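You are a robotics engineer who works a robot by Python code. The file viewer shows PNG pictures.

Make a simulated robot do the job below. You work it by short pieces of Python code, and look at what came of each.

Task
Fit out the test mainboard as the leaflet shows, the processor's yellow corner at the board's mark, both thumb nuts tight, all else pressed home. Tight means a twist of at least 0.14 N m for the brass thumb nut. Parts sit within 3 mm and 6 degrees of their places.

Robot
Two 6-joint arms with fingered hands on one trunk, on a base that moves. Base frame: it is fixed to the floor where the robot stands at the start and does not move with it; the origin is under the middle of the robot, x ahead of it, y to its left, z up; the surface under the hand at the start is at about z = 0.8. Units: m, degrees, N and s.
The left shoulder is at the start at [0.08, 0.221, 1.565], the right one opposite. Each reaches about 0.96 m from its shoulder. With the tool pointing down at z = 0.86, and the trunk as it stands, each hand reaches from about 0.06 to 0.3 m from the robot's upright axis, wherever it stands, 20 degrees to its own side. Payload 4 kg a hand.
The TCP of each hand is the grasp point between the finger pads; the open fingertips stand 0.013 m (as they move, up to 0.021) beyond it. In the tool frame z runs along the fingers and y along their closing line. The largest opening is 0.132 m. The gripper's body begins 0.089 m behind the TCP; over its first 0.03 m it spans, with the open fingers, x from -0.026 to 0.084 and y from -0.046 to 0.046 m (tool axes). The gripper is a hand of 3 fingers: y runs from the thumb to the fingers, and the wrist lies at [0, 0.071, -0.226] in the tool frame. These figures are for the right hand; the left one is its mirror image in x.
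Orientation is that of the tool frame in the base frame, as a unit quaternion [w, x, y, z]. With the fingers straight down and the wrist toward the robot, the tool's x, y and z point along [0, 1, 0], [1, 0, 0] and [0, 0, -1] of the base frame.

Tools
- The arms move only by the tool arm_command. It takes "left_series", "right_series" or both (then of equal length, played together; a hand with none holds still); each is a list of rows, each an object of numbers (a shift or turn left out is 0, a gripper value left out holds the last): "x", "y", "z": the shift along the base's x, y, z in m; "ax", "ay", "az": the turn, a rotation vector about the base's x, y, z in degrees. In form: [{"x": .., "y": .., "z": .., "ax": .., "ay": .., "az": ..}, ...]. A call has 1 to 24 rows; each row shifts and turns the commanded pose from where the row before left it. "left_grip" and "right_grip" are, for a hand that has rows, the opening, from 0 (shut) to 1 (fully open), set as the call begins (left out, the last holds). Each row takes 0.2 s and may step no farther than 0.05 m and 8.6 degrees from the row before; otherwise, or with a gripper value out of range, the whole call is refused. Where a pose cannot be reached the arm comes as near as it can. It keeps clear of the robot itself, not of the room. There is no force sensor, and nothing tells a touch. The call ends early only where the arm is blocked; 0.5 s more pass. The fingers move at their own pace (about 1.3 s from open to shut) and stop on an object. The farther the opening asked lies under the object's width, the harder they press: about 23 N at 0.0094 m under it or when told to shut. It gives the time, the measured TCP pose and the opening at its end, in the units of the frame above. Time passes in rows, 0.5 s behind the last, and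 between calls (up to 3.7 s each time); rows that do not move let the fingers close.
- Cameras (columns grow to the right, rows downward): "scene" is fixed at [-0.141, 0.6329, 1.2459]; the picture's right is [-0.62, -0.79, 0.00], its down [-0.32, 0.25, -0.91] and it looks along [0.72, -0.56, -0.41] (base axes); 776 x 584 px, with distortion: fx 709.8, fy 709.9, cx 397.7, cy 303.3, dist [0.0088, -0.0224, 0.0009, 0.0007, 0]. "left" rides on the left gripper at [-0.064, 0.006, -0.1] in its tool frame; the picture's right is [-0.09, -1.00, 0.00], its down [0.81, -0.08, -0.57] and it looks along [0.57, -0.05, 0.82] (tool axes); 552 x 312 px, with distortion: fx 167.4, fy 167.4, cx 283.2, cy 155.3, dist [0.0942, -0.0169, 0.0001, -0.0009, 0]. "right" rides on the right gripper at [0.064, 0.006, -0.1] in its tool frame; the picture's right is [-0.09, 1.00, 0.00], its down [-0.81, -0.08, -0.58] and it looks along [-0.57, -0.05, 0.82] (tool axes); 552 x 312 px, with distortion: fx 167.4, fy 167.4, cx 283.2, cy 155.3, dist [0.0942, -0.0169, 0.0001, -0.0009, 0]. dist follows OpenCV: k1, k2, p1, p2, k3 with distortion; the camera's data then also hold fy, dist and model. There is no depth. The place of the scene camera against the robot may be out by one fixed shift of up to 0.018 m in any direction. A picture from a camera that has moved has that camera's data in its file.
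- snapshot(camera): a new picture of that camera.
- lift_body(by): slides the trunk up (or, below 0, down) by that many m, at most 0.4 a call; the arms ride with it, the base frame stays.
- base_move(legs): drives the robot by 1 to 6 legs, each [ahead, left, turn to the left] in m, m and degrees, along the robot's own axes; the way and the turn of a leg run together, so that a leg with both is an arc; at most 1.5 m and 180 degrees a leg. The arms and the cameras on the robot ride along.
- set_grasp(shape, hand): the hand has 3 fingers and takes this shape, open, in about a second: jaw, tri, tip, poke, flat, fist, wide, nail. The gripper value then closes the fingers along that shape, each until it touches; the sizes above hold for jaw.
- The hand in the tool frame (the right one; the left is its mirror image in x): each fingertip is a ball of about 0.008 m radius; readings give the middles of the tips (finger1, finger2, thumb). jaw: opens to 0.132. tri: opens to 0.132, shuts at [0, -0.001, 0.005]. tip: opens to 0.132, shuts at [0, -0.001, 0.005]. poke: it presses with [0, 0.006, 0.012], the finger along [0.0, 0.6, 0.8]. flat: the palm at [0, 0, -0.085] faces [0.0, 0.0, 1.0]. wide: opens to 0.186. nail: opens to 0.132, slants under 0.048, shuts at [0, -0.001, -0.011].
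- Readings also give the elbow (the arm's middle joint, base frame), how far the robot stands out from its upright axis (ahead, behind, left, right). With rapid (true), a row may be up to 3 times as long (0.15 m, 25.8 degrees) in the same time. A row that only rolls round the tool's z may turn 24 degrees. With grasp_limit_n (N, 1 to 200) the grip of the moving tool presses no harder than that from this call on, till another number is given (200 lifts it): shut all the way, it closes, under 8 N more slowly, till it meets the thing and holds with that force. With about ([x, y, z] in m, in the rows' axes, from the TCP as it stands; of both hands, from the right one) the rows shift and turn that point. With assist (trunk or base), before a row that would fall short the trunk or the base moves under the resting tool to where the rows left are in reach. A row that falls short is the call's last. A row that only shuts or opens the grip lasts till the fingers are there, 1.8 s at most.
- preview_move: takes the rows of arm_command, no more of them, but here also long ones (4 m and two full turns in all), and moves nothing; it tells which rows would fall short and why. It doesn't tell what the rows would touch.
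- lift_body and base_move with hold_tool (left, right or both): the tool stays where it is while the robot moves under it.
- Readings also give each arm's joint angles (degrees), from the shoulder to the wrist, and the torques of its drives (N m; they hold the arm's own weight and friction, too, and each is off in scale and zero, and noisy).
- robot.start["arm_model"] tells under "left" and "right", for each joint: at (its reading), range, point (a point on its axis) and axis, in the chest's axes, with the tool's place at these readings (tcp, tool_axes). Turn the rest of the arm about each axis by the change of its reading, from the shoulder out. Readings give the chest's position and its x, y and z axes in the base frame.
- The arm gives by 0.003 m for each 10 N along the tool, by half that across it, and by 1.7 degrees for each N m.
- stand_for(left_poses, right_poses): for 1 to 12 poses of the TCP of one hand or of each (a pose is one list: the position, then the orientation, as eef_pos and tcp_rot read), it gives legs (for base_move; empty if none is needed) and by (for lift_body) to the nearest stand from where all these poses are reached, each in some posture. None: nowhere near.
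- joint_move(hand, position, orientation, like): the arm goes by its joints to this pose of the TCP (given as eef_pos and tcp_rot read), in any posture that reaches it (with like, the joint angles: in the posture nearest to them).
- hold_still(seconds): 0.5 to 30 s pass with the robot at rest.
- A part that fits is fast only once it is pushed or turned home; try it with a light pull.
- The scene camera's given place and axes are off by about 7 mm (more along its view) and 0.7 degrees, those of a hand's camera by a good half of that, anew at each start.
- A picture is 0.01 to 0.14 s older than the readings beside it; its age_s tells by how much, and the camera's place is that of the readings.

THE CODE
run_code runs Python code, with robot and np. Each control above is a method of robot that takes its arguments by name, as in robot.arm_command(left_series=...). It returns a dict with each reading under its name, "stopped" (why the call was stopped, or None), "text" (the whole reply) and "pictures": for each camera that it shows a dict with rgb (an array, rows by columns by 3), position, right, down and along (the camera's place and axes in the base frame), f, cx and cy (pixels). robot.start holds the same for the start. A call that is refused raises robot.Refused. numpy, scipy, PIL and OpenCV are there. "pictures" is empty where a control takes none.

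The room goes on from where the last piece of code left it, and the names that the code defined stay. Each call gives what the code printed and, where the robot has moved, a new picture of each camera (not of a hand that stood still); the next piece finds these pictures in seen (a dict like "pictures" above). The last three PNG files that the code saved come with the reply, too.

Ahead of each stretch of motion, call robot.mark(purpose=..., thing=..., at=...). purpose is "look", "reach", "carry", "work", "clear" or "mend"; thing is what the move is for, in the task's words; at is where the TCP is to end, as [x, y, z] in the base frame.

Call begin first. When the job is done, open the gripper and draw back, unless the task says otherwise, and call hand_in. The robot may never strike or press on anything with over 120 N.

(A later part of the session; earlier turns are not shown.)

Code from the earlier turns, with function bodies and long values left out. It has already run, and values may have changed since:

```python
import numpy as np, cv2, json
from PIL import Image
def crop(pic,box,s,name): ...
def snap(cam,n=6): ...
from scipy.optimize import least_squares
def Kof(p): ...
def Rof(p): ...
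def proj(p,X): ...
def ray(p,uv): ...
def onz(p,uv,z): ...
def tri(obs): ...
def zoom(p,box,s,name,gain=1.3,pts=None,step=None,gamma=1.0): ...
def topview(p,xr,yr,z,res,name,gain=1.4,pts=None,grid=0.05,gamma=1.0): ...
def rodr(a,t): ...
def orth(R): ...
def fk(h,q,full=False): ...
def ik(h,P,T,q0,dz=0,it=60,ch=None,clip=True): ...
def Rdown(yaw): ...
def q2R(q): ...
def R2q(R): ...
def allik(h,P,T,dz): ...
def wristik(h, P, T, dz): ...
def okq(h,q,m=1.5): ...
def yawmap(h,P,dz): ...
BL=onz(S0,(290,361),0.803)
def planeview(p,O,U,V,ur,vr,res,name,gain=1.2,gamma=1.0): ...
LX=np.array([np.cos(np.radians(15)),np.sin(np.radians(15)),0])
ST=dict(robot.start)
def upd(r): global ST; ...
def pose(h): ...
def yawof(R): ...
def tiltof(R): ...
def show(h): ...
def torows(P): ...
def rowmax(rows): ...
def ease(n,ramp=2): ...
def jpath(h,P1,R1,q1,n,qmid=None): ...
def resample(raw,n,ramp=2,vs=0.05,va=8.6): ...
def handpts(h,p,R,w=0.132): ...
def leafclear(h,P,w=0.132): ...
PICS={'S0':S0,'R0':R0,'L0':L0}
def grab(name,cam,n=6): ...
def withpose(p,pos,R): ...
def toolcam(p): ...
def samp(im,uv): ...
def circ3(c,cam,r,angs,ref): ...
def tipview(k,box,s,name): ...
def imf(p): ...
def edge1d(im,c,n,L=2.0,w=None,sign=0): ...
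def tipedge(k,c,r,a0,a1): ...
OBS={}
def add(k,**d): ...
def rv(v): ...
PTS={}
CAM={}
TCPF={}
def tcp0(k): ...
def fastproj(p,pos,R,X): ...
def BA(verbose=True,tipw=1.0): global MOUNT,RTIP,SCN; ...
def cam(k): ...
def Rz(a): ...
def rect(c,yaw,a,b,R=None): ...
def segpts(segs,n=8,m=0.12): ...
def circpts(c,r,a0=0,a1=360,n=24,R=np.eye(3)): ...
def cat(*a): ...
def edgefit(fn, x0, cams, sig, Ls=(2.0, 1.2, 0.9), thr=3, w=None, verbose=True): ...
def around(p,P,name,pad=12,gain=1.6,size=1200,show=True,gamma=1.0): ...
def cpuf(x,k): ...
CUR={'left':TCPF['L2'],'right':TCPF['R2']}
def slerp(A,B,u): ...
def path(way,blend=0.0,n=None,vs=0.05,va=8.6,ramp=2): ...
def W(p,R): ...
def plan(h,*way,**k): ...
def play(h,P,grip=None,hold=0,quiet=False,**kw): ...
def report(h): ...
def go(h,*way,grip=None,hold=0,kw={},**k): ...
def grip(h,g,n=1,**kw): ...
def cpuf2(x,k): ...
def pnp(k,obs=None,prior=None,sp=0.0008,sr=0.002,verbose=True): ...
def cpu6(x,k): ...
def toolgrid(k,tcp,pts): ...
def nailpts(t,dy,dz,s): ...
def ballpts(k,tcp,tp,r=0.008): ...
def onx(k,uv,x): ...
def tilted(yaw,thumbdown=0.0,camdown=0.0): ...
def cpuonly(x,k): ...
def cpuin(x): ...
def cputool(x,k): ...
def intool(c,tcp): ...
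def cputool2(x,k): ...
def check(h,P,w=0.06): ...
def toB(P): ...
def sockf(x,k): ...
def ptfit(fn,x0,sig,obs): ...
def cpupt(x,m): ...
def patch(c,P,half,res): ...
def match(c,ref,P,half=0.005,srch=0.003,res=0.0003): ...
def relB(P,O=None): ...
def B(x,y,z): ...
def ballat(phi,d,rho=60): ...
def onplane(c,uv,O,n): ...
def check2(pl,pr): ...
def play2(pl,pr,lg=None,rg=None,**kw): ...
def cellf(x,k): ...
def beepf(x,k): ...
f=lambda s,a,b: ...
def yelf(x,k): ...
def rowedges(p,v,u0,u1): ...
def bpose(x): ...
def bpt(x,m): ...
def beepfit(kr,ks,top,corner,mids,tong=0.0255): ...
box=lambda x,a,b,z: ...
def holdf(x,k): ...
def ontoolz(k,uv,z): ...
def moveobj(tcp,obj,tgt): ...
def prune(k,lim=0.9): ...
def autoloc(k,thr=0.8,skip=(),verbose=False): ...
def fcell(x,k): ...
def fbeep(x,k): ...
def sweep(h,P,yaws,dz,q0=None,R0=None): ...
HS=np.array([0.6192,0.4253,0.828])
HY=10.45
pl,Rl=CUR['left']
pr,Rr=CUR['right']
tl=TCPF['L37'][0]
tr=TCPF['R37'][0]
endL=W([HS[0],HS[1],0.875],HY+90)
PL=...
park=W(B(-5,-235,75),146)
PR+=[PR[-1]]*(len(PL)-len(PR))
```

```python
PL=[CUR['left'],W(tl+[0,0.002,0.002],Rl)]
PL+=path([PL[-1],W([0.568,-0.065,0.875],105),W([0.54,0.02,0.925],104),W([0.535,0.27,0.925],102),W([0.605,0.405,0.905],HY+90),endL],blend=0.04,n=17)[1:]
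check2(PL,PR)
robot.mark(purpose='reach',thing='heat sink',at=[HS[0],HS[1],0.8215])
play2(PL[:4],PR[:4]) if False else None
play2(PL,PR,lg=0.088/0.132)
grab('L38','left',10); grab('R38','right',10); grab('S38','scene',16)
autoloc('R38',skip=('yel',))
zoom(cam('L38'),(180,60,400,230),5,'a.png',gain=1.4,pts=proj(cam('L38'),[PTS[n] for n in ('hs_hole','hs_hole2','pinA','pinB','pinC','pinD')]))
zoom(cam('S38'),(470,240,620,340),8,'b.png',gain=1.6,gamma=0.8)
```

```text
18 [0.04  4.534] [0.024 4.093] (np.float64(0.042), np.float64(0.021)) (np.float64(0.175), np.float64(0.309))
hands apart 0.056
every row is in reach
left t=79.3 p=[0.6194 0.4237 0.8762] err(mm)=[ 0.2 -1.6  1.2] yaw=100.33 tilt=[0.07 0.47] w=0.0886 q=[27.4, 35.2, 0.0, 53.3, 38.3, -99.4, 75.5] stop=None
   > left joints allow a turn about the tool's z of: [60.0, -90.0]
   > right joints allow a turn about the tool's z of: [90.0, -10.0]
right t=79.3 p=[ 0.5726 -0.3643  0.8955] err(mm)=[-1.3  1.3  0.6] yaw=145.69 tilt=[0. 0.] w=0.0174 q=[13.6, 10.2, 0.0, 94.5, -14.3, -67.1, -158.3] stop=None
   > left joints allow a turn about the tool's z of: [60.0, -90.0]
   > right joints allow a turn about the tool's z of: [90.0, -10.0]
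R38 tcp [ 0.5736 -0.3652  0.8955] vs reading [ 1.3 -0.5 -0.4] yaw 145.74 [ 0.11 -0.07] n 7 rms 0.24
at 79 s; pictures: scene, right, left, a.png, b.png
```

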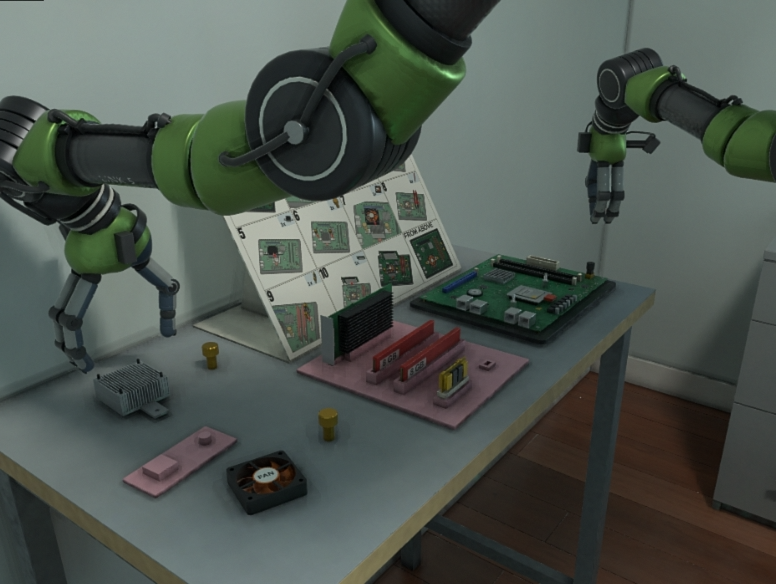

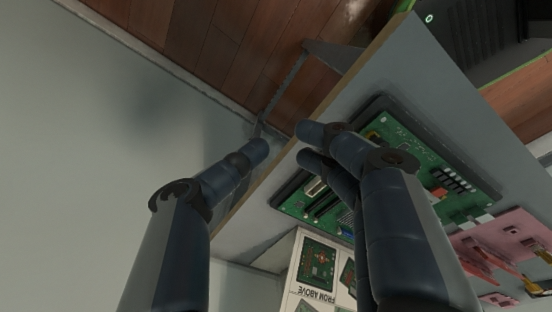

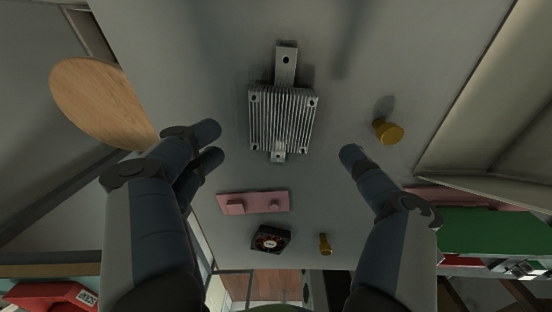

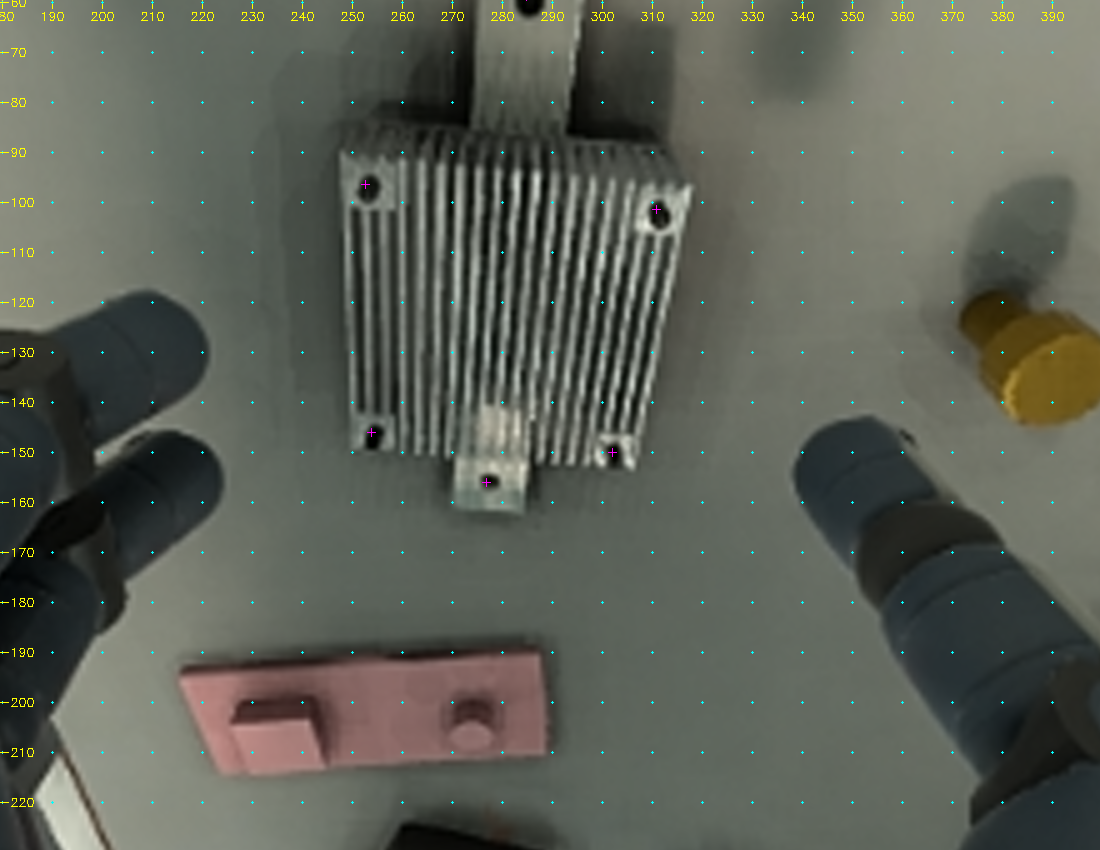

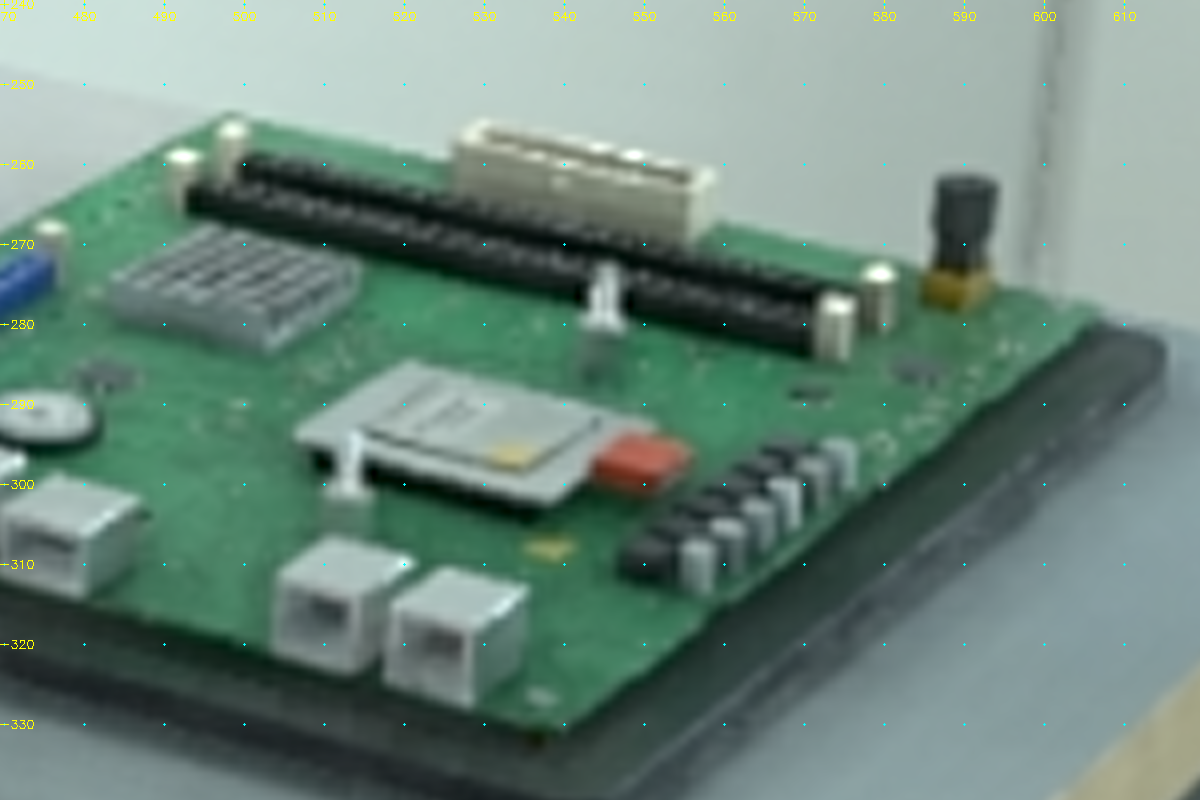

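```python
zoom(cam('L38'),(235,30,335,170),8,'a.png',gain=1.5,gamma=0.8)
zoom(cam('L38'),(365,110,415,152),18,'b.png',gain=1.6,gamma=0.8)
zoom(cam('L38'),(240,215,345,265),11,'c.png',gain=1.8,gamma=0.7)
print(ST['left_fingertips'])
```

```text
[[-0.0127, 0.0509, 0.0045], [0.0124, 0.0521, 0.0053], [0.0, -0.0542, 0.0042]]
at 79 s; pictures: a.png, b.png, c.png
```

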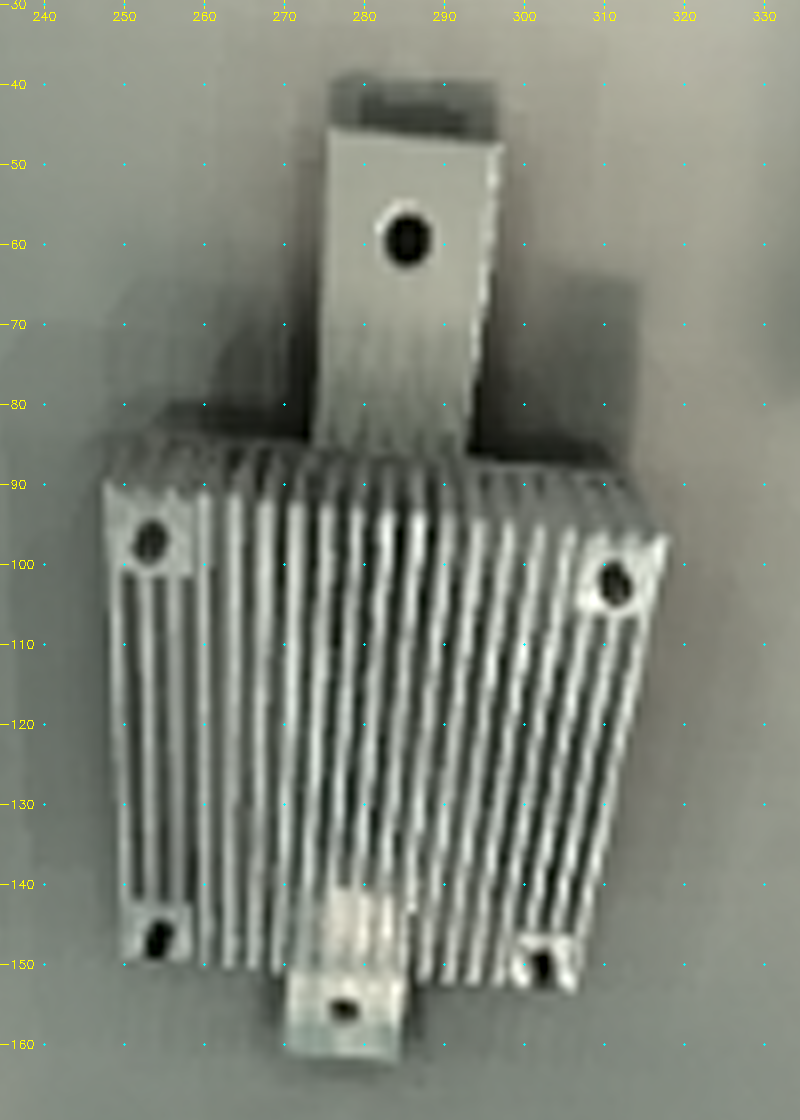

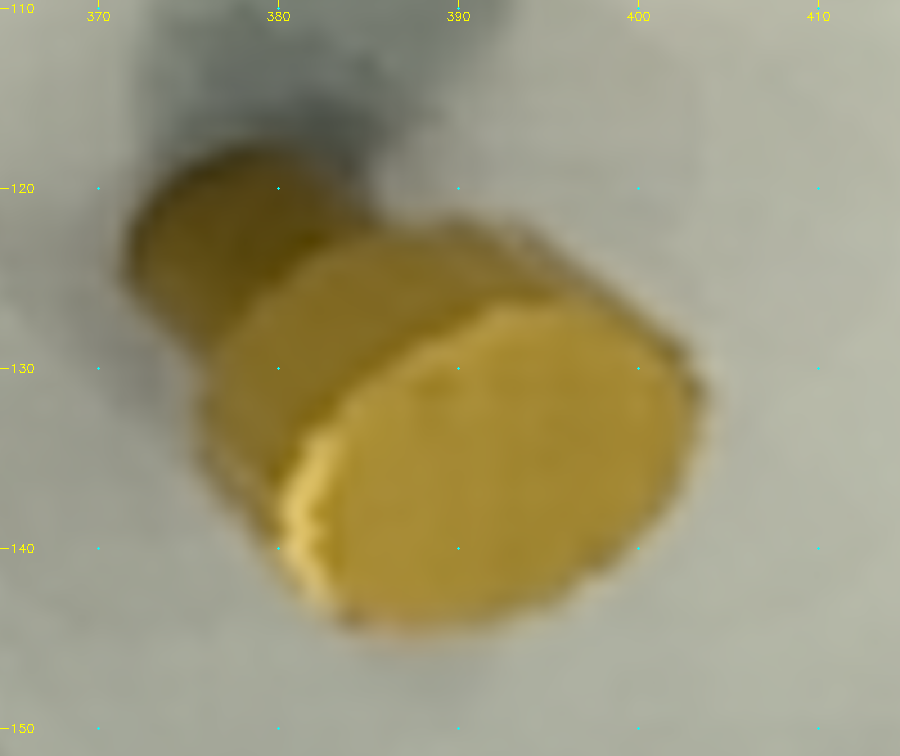

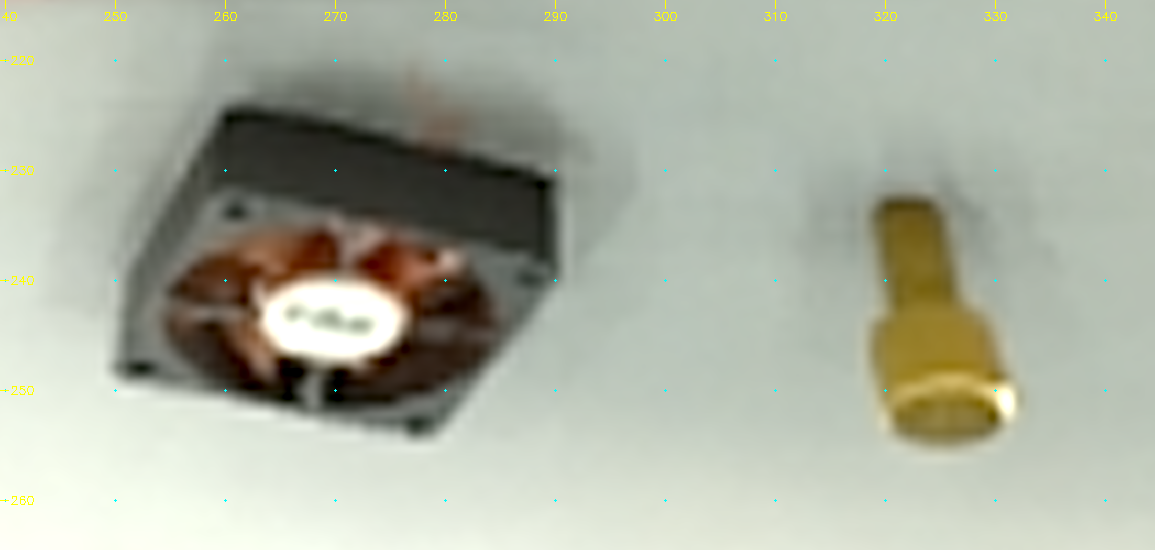

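```python
add('L38',hs_hole2=(285.4,59.4),hs_hole=(277.5,155.6),pinD=(253.3,97.1),pinA=(311.4,102.5),pinB=(302.4,150.3),pinC=(254.3,147.0))
print({n:OBS[n].keys() for n in ('post','mat1','mat2','mat3','mat4')},[proj(cam('L38'),PTS[n])[0].round(1) for n in ('post','mat1','mat2','mat3','mat4')])
pnp('L38')
c=cam('L38'); s=cam('S38')
for nm,uvs in (('corner FL',((247.6,89.9),(93.0,379.0))),('FR',((318,96.3),(138.5,361.0))),('NR',((306.3,153.3),(167.3,376.0))),('NL',((249.7,149.5),(120.2,395.0))),('nut2',((392.2,135.6),(209.5,345.6))),('nut1',((325.6,252.0),(327.4,412.9)))):
    print(nm,tri([(c,np.array(uvs[0])),(s,np.array(uvs[1]))]))
def fsink(x,k):
    c0=np.array([x[0],x[1],x[3]]); R=Rz(x[2])
    e=rect(c0,x[2],x[4],x[4]); t=rect([x[0],x[1],x[5]],x[2],2*x[6],x[7])
    tf=[(np.array([x[0],x[1],x[5]])+R@[0.036,sy*x[7]/2,0],np.array([x[0],x[1],x[5]])+R@[x[6],sy*x[7]/2,0]) for sy in(-1,1)]
    h=np.array([x[0],x[1],x[5]])+R@[x[8],0,0]
    return cat(segpts([e[0],e[2]],12),segpts(tf+[t[3]],8),circpts(h,x[9],n=16),circpts(np.array([x[0],x[1],x[5]])-R@[x[8],0,0],x[9],n=10))
xs=edgefit(fsink,[0.6192,0.4253,10.45,0.828,0.060,0.8068,0.062,0.020,0.052,0.0026],{'L38':c},[0.002,0.002,1,0.001,0.001,0.0005,0.002,0.002,0.0003,0.0005],Ls=(1.5,1.0,0.8))
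around(c,fsink(xs,0)[0],'a.png',pad=8,gain=1.5,gamma=0.8)
```

```text
{'post': dict_keys(['S0', 'L0', 'L2', 'L1', 'L3', 'L4', 'L5', 'L8', 'L9', 'L10', 'L13', 'L11', 'L24', 'L25']), 'mat1': dict_keys(['S0', 'L0', 'L2', 'L1', 'L3', 'L8', 'L10', 'L13', 'L11']), 'mat2': dict_keys(['S0', 'L0', 'L2', 'L3', 'L8', 'L9', 'L10', 'L13', 'L11', 'L24', 'L25']), 'mat3': dict_keys(['S0', 'L0', 'L2', 'L1', 'L3', 'L4', 'L5', 'L9', 'L10', 'L13', 'L11', 'L24']), 'mat4': dict_keys(['S0', 'L0', 'L2', 'L1', 'L3', 'L4', 'L5', 'L8', 'L9', 'L10', 'L13', 'L11', 'L24'])} [array([273.4, 207.1]), array([287. , 190.6]), array([288.7, 211. ]), array([223.4, 214. ]), array([214.7, 194.1])]
L38 tcp [0.6197 0.4241 0.8761] d [0.5 0.7 0. ] yaw 100.26 [0.08 0.44] {'hs_hole': [-0.2, 0.7], 'pinA': [-0.0, -0.4], 'pinB': [-0.0, 0.2], 'pinC': [0.1, -0.5], 'pinD': [0.0, -0.0], 'hs_hole2': [0.0, 0.1]}
corner FL (array([0.6426, 0.4601, 0.8282]), [[0.4, 0.2], [-0.3, 0.0]])
FR (array([0.6543, 0.4018, 0.8282]), [[-1.0, -0.5], [0.8, -0.4]])
NR (array([0.5953, 0.3899, 0.8288]), [[-0.0, -0.0], [0.0, -0.0]])
NL (array([0.584 , 0.4486, 0.8298]), [[0.8, 0.3], [-0.8, 0.2]])
nut2 (array([0.6378, 0.3182, 0.8293]), [[-0.5, -0.2], [0.2, -0.3]])
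nut1 (array([0.4113, 0.2885, 0.8302]), [[-0.0, -0.0], [0.0, -0.0]])
fit [0.61936, 0.42517, 10.57101, 0.8277, 0.05823, 0.80669, 0.06103, 0.01834, 0.05192, 0.00246] sd [0.0002, 6e-05, 0.06936, 0.00104, 0.00042, 0.00046, 0.0002, 0.00014, 0.00016, 5e-05] rms px 0.14 {'L38': '74/74'}
at 79 s; pictures: a.png
```

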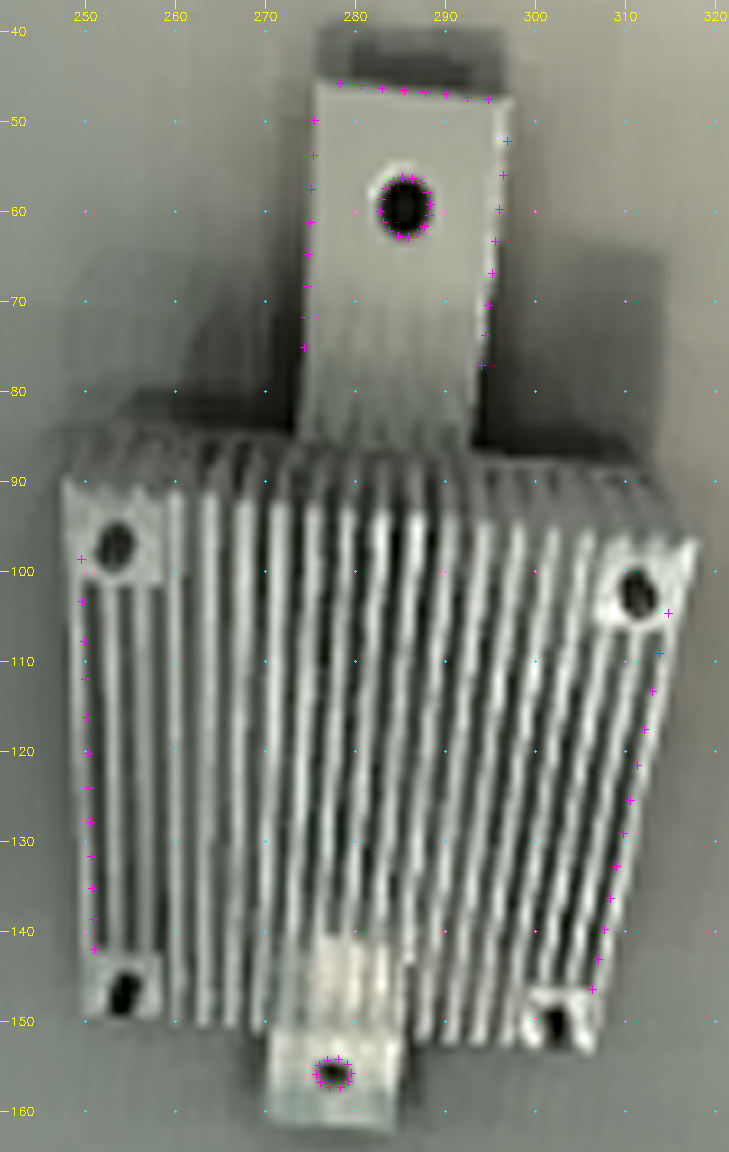

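```python
HS=np.array([0.61936,0.42517,0.828]); HY=10.5
NUT1=np.array([0.4113,0.2885,0.830]); NUT2=np.array([0.6378,0.3182,0.830])
CUR['left']=TCPF['L38']; Rg=Rdown(HY+90)
g=np.array([HS[0],HS[1],0.8215])+Rg[:,1]*0.0013
robot.mark(purpose='reach',thing='heat sink',at=g.tolist())
go('left',W(g+[0,0,0.02],Rg),W(g,Rg),n=5,grip=0.076/0.132)
grab('L39','left',8); grab('S39','scene',8)
def hsloc(k,x0=None,free=False):
    P,R=tcp0(k); c=toolcam(PICS[k])
    return c
pts=[PTS[n] for n in ('hs_hole','hs_hole2','pinA','pinB','pinC','pinD')]
zoom(cam('L39'),(190,20,380,230),5,'a.png',gain=1.5,gamma=0.8,pts=proj(cam('L39'),pts))
print(ST['left_fingertips'])
```

```text
left t=81.0 p=[0.6189 0.4264 0.8198] err(mm)=[-0.2 -0.  -1.7] yaw=100.67 tilt=[ 0.04 -0.46] w=0.0759 q=[27.8, 40.2, 0.0, 34.7, 38.3, -89.1, 67.2] stop=None
   > left joints allow a turn about the tool's z of: [10.0, -90.0]
[[-0.0128, 0.0462, 0.0052], [0.0125, 0.0454, 0.005], [0.0001, -0.0475, 0.0045]]
at 81 s; pictures: scene, left, a.png
```

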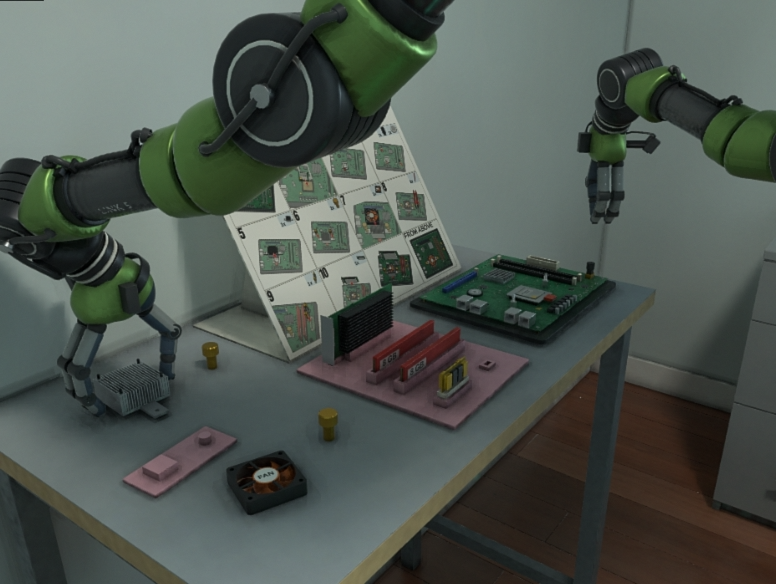

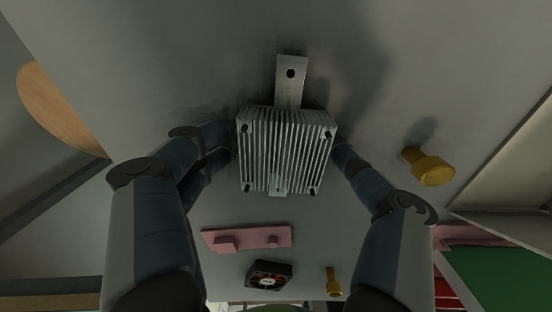

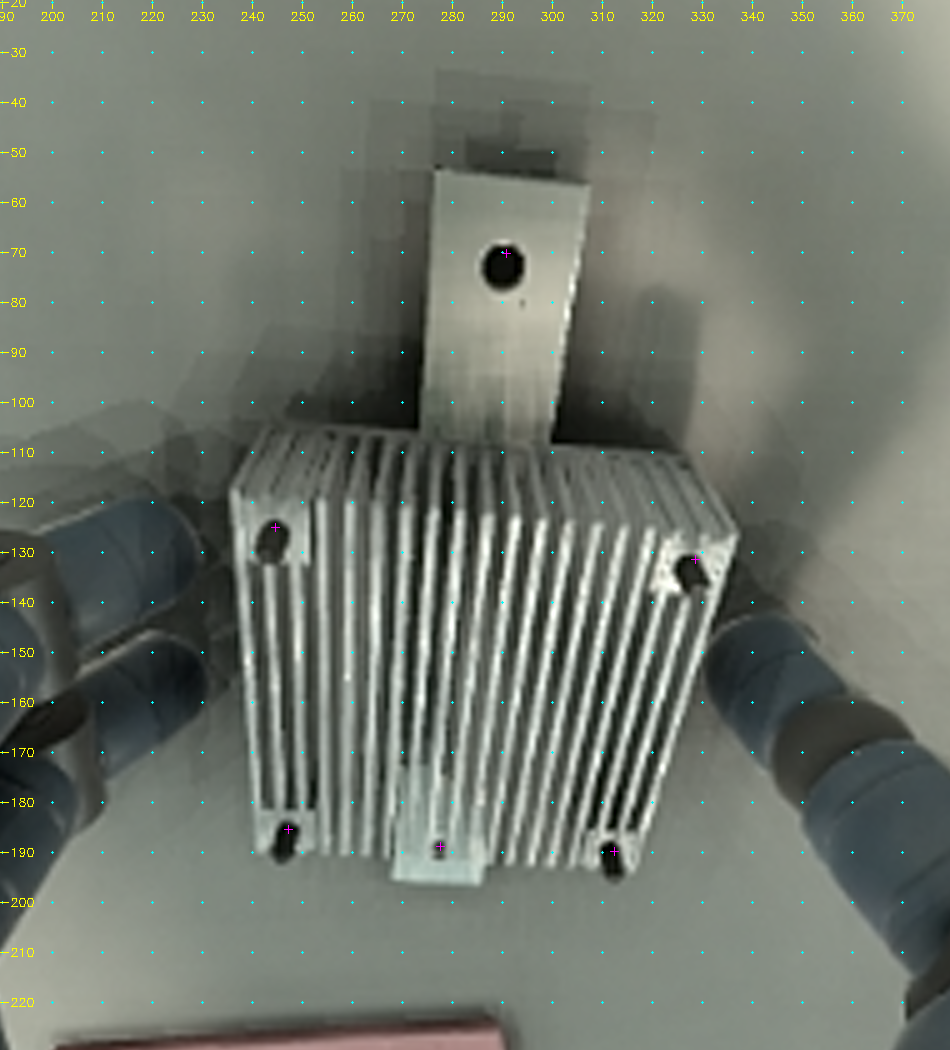

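```python
grip('left',0.35,n=1,grasp_limit_n=15)
grab('L40','left',8)
print(ST['left_fingertips'])
# heat sink pose in the tool frame
def spose(x): # x: top centre in tool(3), small rotations(3) ; sink axes: X toward camera-side tab (tool -x), Y = tool +y, Z up
    R0=np.array([[-1,0,0],[0,1,0],[0,0,-1.]]).T
    return np.array(x[:3]),rv(np.radians(x[3:6]))@R0
def sinkpts(c,R,near=True):
    T=lambda *a: c+R@np.array(a)*1e-3
    segs=[(T(33,sy*9.1,-21.3),T(61,sy*9.1,-21.3)) for sy in(-1,1)]+[(T(61,-9.1,-21.3),T(61,9.1,-21.3))]
    segs2=[(T(-19,sy*29.1,0),T(19,sy*29.1,0)) for sy in(-1,1)]
    L=[segpts(segs,8),segpts(segs2,8),circpts(T(52,0,-21.3),0.00246,n=16,R=R)]
    if near: L.append(segpts([(T(-61,-9.1,-21.3),T(-61,9.1,-21.3))],6))
    return cat(*L)
tc=toolcam(PICS['L40'])
x0=[0,-0.0013,-0.008,0,0,0]
zoom(tc,(220,40,350,210),7,'a.png',gain=1.5,gamma=0.8,pts=proj(tc,sinkpts(*spose(x0))[0]))
```

```text
left t=82.3 p=[0.6192 0.4266 0.8199] err(mm)=[ 0.1  0.2 -1.6] yaw=100.78 tilt=[-0.08 -0.35] w=0.0603 q=[27.8, 40.2, 0.0, 34.8, 38.3, -89.1, 67.2] stop=None
   > left joints allow a turn about the tool's z of: [10.0, -90.0]
[[-0.0117, 0.0348, -0.0027], [0.0122, 0.0347, -0.0022], [0.0005, -0.0373, -0.0041]]
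at 82 s; pictures: scene, left, a.png
```

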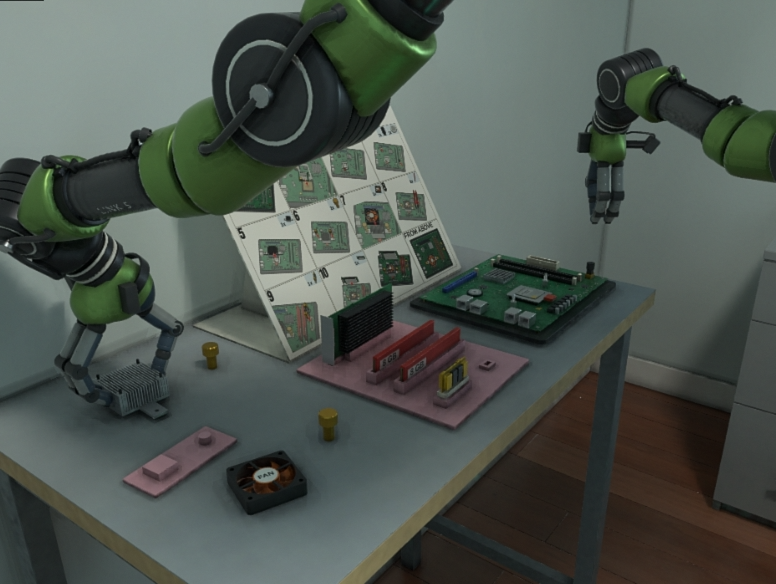

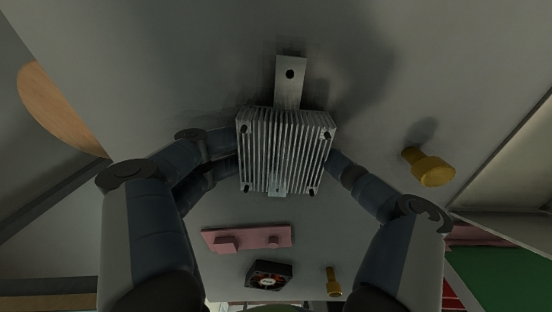

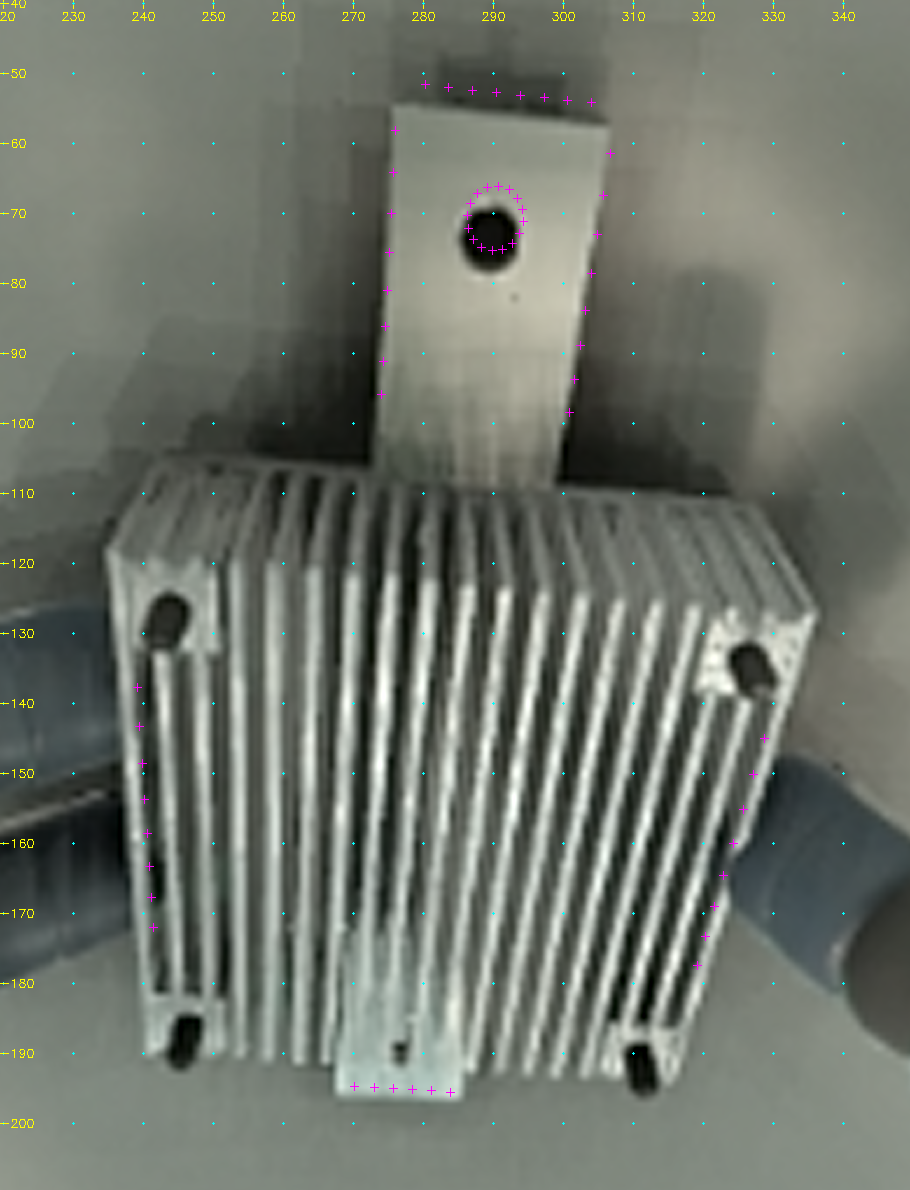

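```python
def sinkpts(c,R,near=True):
    T=lambda *a: c+R@np.array(a)*1e-3
    segs=[(T(33,sy*9.1,-21.3),T(61,sy*9.1,-21.3)) for sy in(-1,1)]+[(T(61,-9.1,-21.3),T(61,9.1,-21.3))]
    L=[segpts(segs,8),circpts(T(52,0,-21.3),0.00246,n=16,R=R)]
    L.append(segpts([(T(-61,-9.1,-21.3),T(-61,9.1,-21.3))],6))
    L.append(segpts([(T(-61,sy*9.1,-21.3),T(-53,sy*9.1,-21.3)) for sy in(-1,1)],4))
    return cat(*L)
def darkc(p,uv,r=5,frac=0.5):
    im=p['f32'].mean(2); uv=np.array(uv,float)
    for it in range(3):
        u0,v0=np.round(uv).astype(int); V,U=np.mgrid[v0-r:v0+r+1,u0-r:u0+r+1]; sub=im[V,U]
        m=np.hypot(U-uv[0],V-uv[1])<=r; lo=sub[m].min(); hi=np.percentile(sub[m],80)
        w=np.clip(lo+(hi-lo)*frac-sub,0,(hi-lo)*0.3)*m; uv=np.array([(U*w).sum(),(V*w).sum()])/w.sum()
    return uv
def sinkfit(k,x0,show=None):
    tc=toolcam(PICS[k]); x=np.array(x0,float)
    M=[(25,25,3.2),(25,-25,3.2),(-25,-25,3.2),(-25,25,3.2),(52,0,-21.3)]
    for it in range(2):
        c,R=spose(x); uv=[darkc(tc,proj(tc,c+R@np.array(m)*1e-3)[0],r) for m,r in zip(M,(5,5,4,4,7))]
        E,Tn=sinkpts(c,R); q=proj(tc,E); d=proj(tc,E+1e-4*Tn)-q; d/=np.linalg.norm(d,axis=1,keepdims=True); N=np.c_[d[:,1],-d[:,0]]
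        im=imf(tc); e=[edge1d(im,u,n,1.5) for u,n in zip(q,N)] if it else []
        ok=np.array([t is not None and m>3 for t,m in e]); q2=q+N*np.array([t or 0 for t,m in e])[:,None] if it else None
        def res(x):
            c,R=spose(x); r=[((proj(tc,[c+R@np.array(m)*1e-3 for m in M])-uv)/0.25).ravel()]
            if it: r.append((((proj(tc,sinkpts(c,R)[0])-q2)*N).sum(1)/0.4)[ok])
            return np.concatenate(r)
        s=least_squares(res,x,x_scale=[1e-3]*3+[1]*3,loss='soft_l1'); x=s.x
    print(k,'sink in tool',(x[:3]*1e3).round(2),x[3:].round(2),'pt res',(s.fun[:10]*0.25).round(2),'edge rms %.2f'%(0.4*np.sqrt(np.mean(s.fun[10:]**2))))
    if show:
        c,R=spose(x); zoom(tc,(220,40,350,210),6,show,gain=1.5,gamma=0.8,pts=proj(tc,np.vstack([sinkpts(c,R)[0],[c+R@np.array(m)*1e-3 for m in M]])))
    return x
x40=sinkfit('L40',[0.001,-0.001,-0.009,0,0,0])
robot.mark(purpose='carry',thing='heat sink to the studs',at=B(0,0,28).tolist())
p0,R0=CUR['left']
go('left',W(p0+[-0.003,0,0.022],R0),n=3)
grab('L41','left',8); print(ST['left_fingertips'])
x41=sinkfit('L41',x40,'a.png')
```

```text
L40 sink in tool [ 1.54 -1.02 -8.84] [-0.47 -0.37  0.11] pt res [ 0.02 -0.02 -0.    0.06 -0.09 -0.38  0.04 -0.03 -0.02  0.05] edge rms 0.30
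left t=83.3 p=[0.6145 0.4265 0.8419] err(mm)=[-1.6  0.1 -1.6] yaw=100.78 tilt=[-0.08 -0.35] w=0.0603 q=[27.9, 36.9, 0.0, 44.5, 38.4, -94.2, 71.2] stop=None
   > left joints allow a turn about the tool's z of: [30.0, -90.0]
[[-0.0117, 0.0348, -0.0027], [0.0122, 0.0347, -0.0022], [0.0005, -0.0373, -0.0041]]
L41 sink in tool [ 1.53 -0.92 -8.59] [-0.37 -0.26  0.16] pt res [ 0.06  0.03 -0.02  0.08  0.02 -0.1   0.01 -0.13  0.03 -0.11] edge rms 0.32
at 83 s; pictures: scene, left, a.png
```

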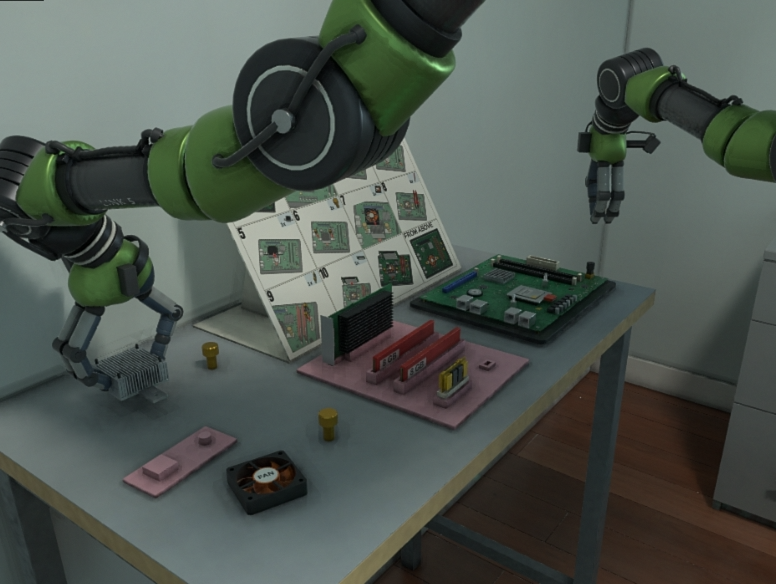

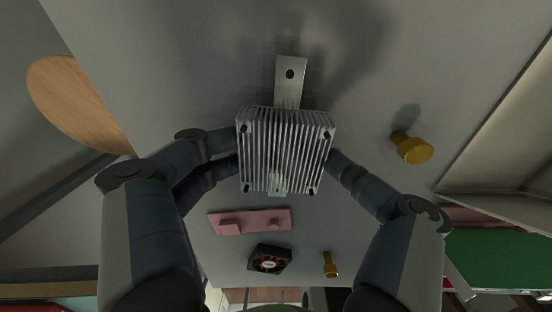

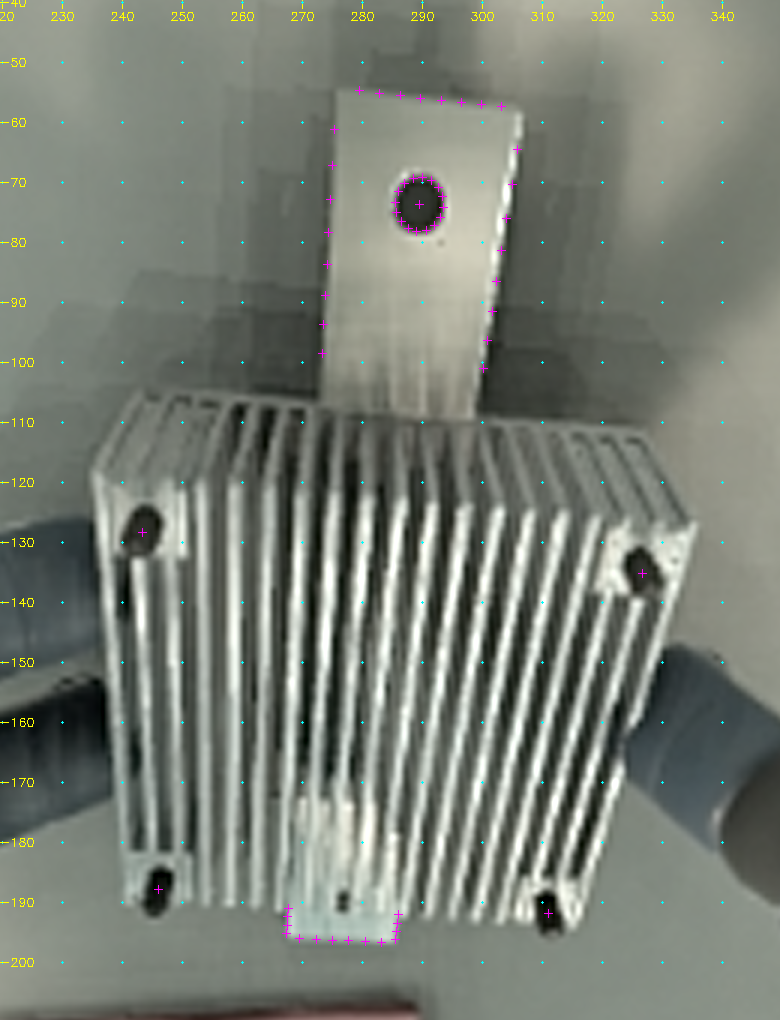

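```python
def montage(items,name,half=9,s=14,gain=1.6,gamma=0.8,cols=6):
    tiles=[]
    for k,P,extra in items:
        c=cam(k); uv=proj(c,P)[0]; im=c['f32'] if 'f32' in c else c['rgb'].astype(np.float32)
        u0,v0=np.round(uv).astype(int); x0,y0=u0-half,v0-half
        M=np.array([[s,0,-(x0-0.5)*s-0.5],[0,s,-(y0-0.5)*s-0.5]],float)
        t=cv2.warpAffine(im,M,((2*half+1)*s,(2*half+1)*s),flags=cv2.INTER_CUBIC)
        t=np.clip(255*(np.clip(t,0,255)/255)**gamma*gain,0,255).astype(np.uint8).copy()
        for q in proj(c,np.vstack([P]+([extra] if extra is not None else []))):
            X,Y=M@[q[0],q[1],1]; cv2.circle(t,(int(round(X)),int(round(Y))),1,(255,0,255),-1)
        cv2.putText(t,'%s %d,%d'%(k,u0,v0),(3,12),0,0.45,(255,255,0),1); tiles.append(t)
    while len(tiles)%cols: tiles.append(np.zeros_like(tiles[0]))
    Image.fromarray(np.vstack([np.hstack(tiles[i:i+cols]) for i in range(0,len(tiles),cols)])).save(name)
def studpts(P): return np.vstack([circpts(P,0.002,n=10)[0],circpts(P-[0,0,0.0115],0.004,n=14)[0],circpts(np.array([P[0],P[1],0.8165]),0.004,n=14)[0]])
ks=[k for k in PICS if k in CAM and k[0] in 'LR']
print(ks)
def vis(k,P):
    c=cam(k); uv=proj(c,P)[0]; return (P-c['position'])@Rof(c)[:,2]>0 and 10<uv[0]<542 and 10<uv[1]<302 and np.linalg.norm(P-c['position'])<0.27
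for nm,f in (('stud1','a.png'),('stud2','b.png')):
    P=PTS[nm]; montage([(k,P-[0,0,0.008],studpts(P)) for k in ks if vis(k,P)][:24],f,half=14,s=8,cols=6)
```

```text
['R0', 'L0', 'L1', 'L2', 'R2', 'L3', 'L4', 'L5', 'L8', 'L9', 'L10', 'L11', 'L13', 'L14', 'L15', 'L16', 'L17', 'L18', 'L19', 'L21', 'L22', 'L24', 'R24', 'L25', 'R25', 'L28', 'R28', 'L29', 'R29', 'L30', 'R30', 'L31', 'R31', 'L32', 'R32', 'R33', 'L33', 'L34', 'L35', 'R35', 'L36', 'R36', 'L37', 'R37', 'L38', 'R38']
at 83 s; pictures: a.png, b.png
```

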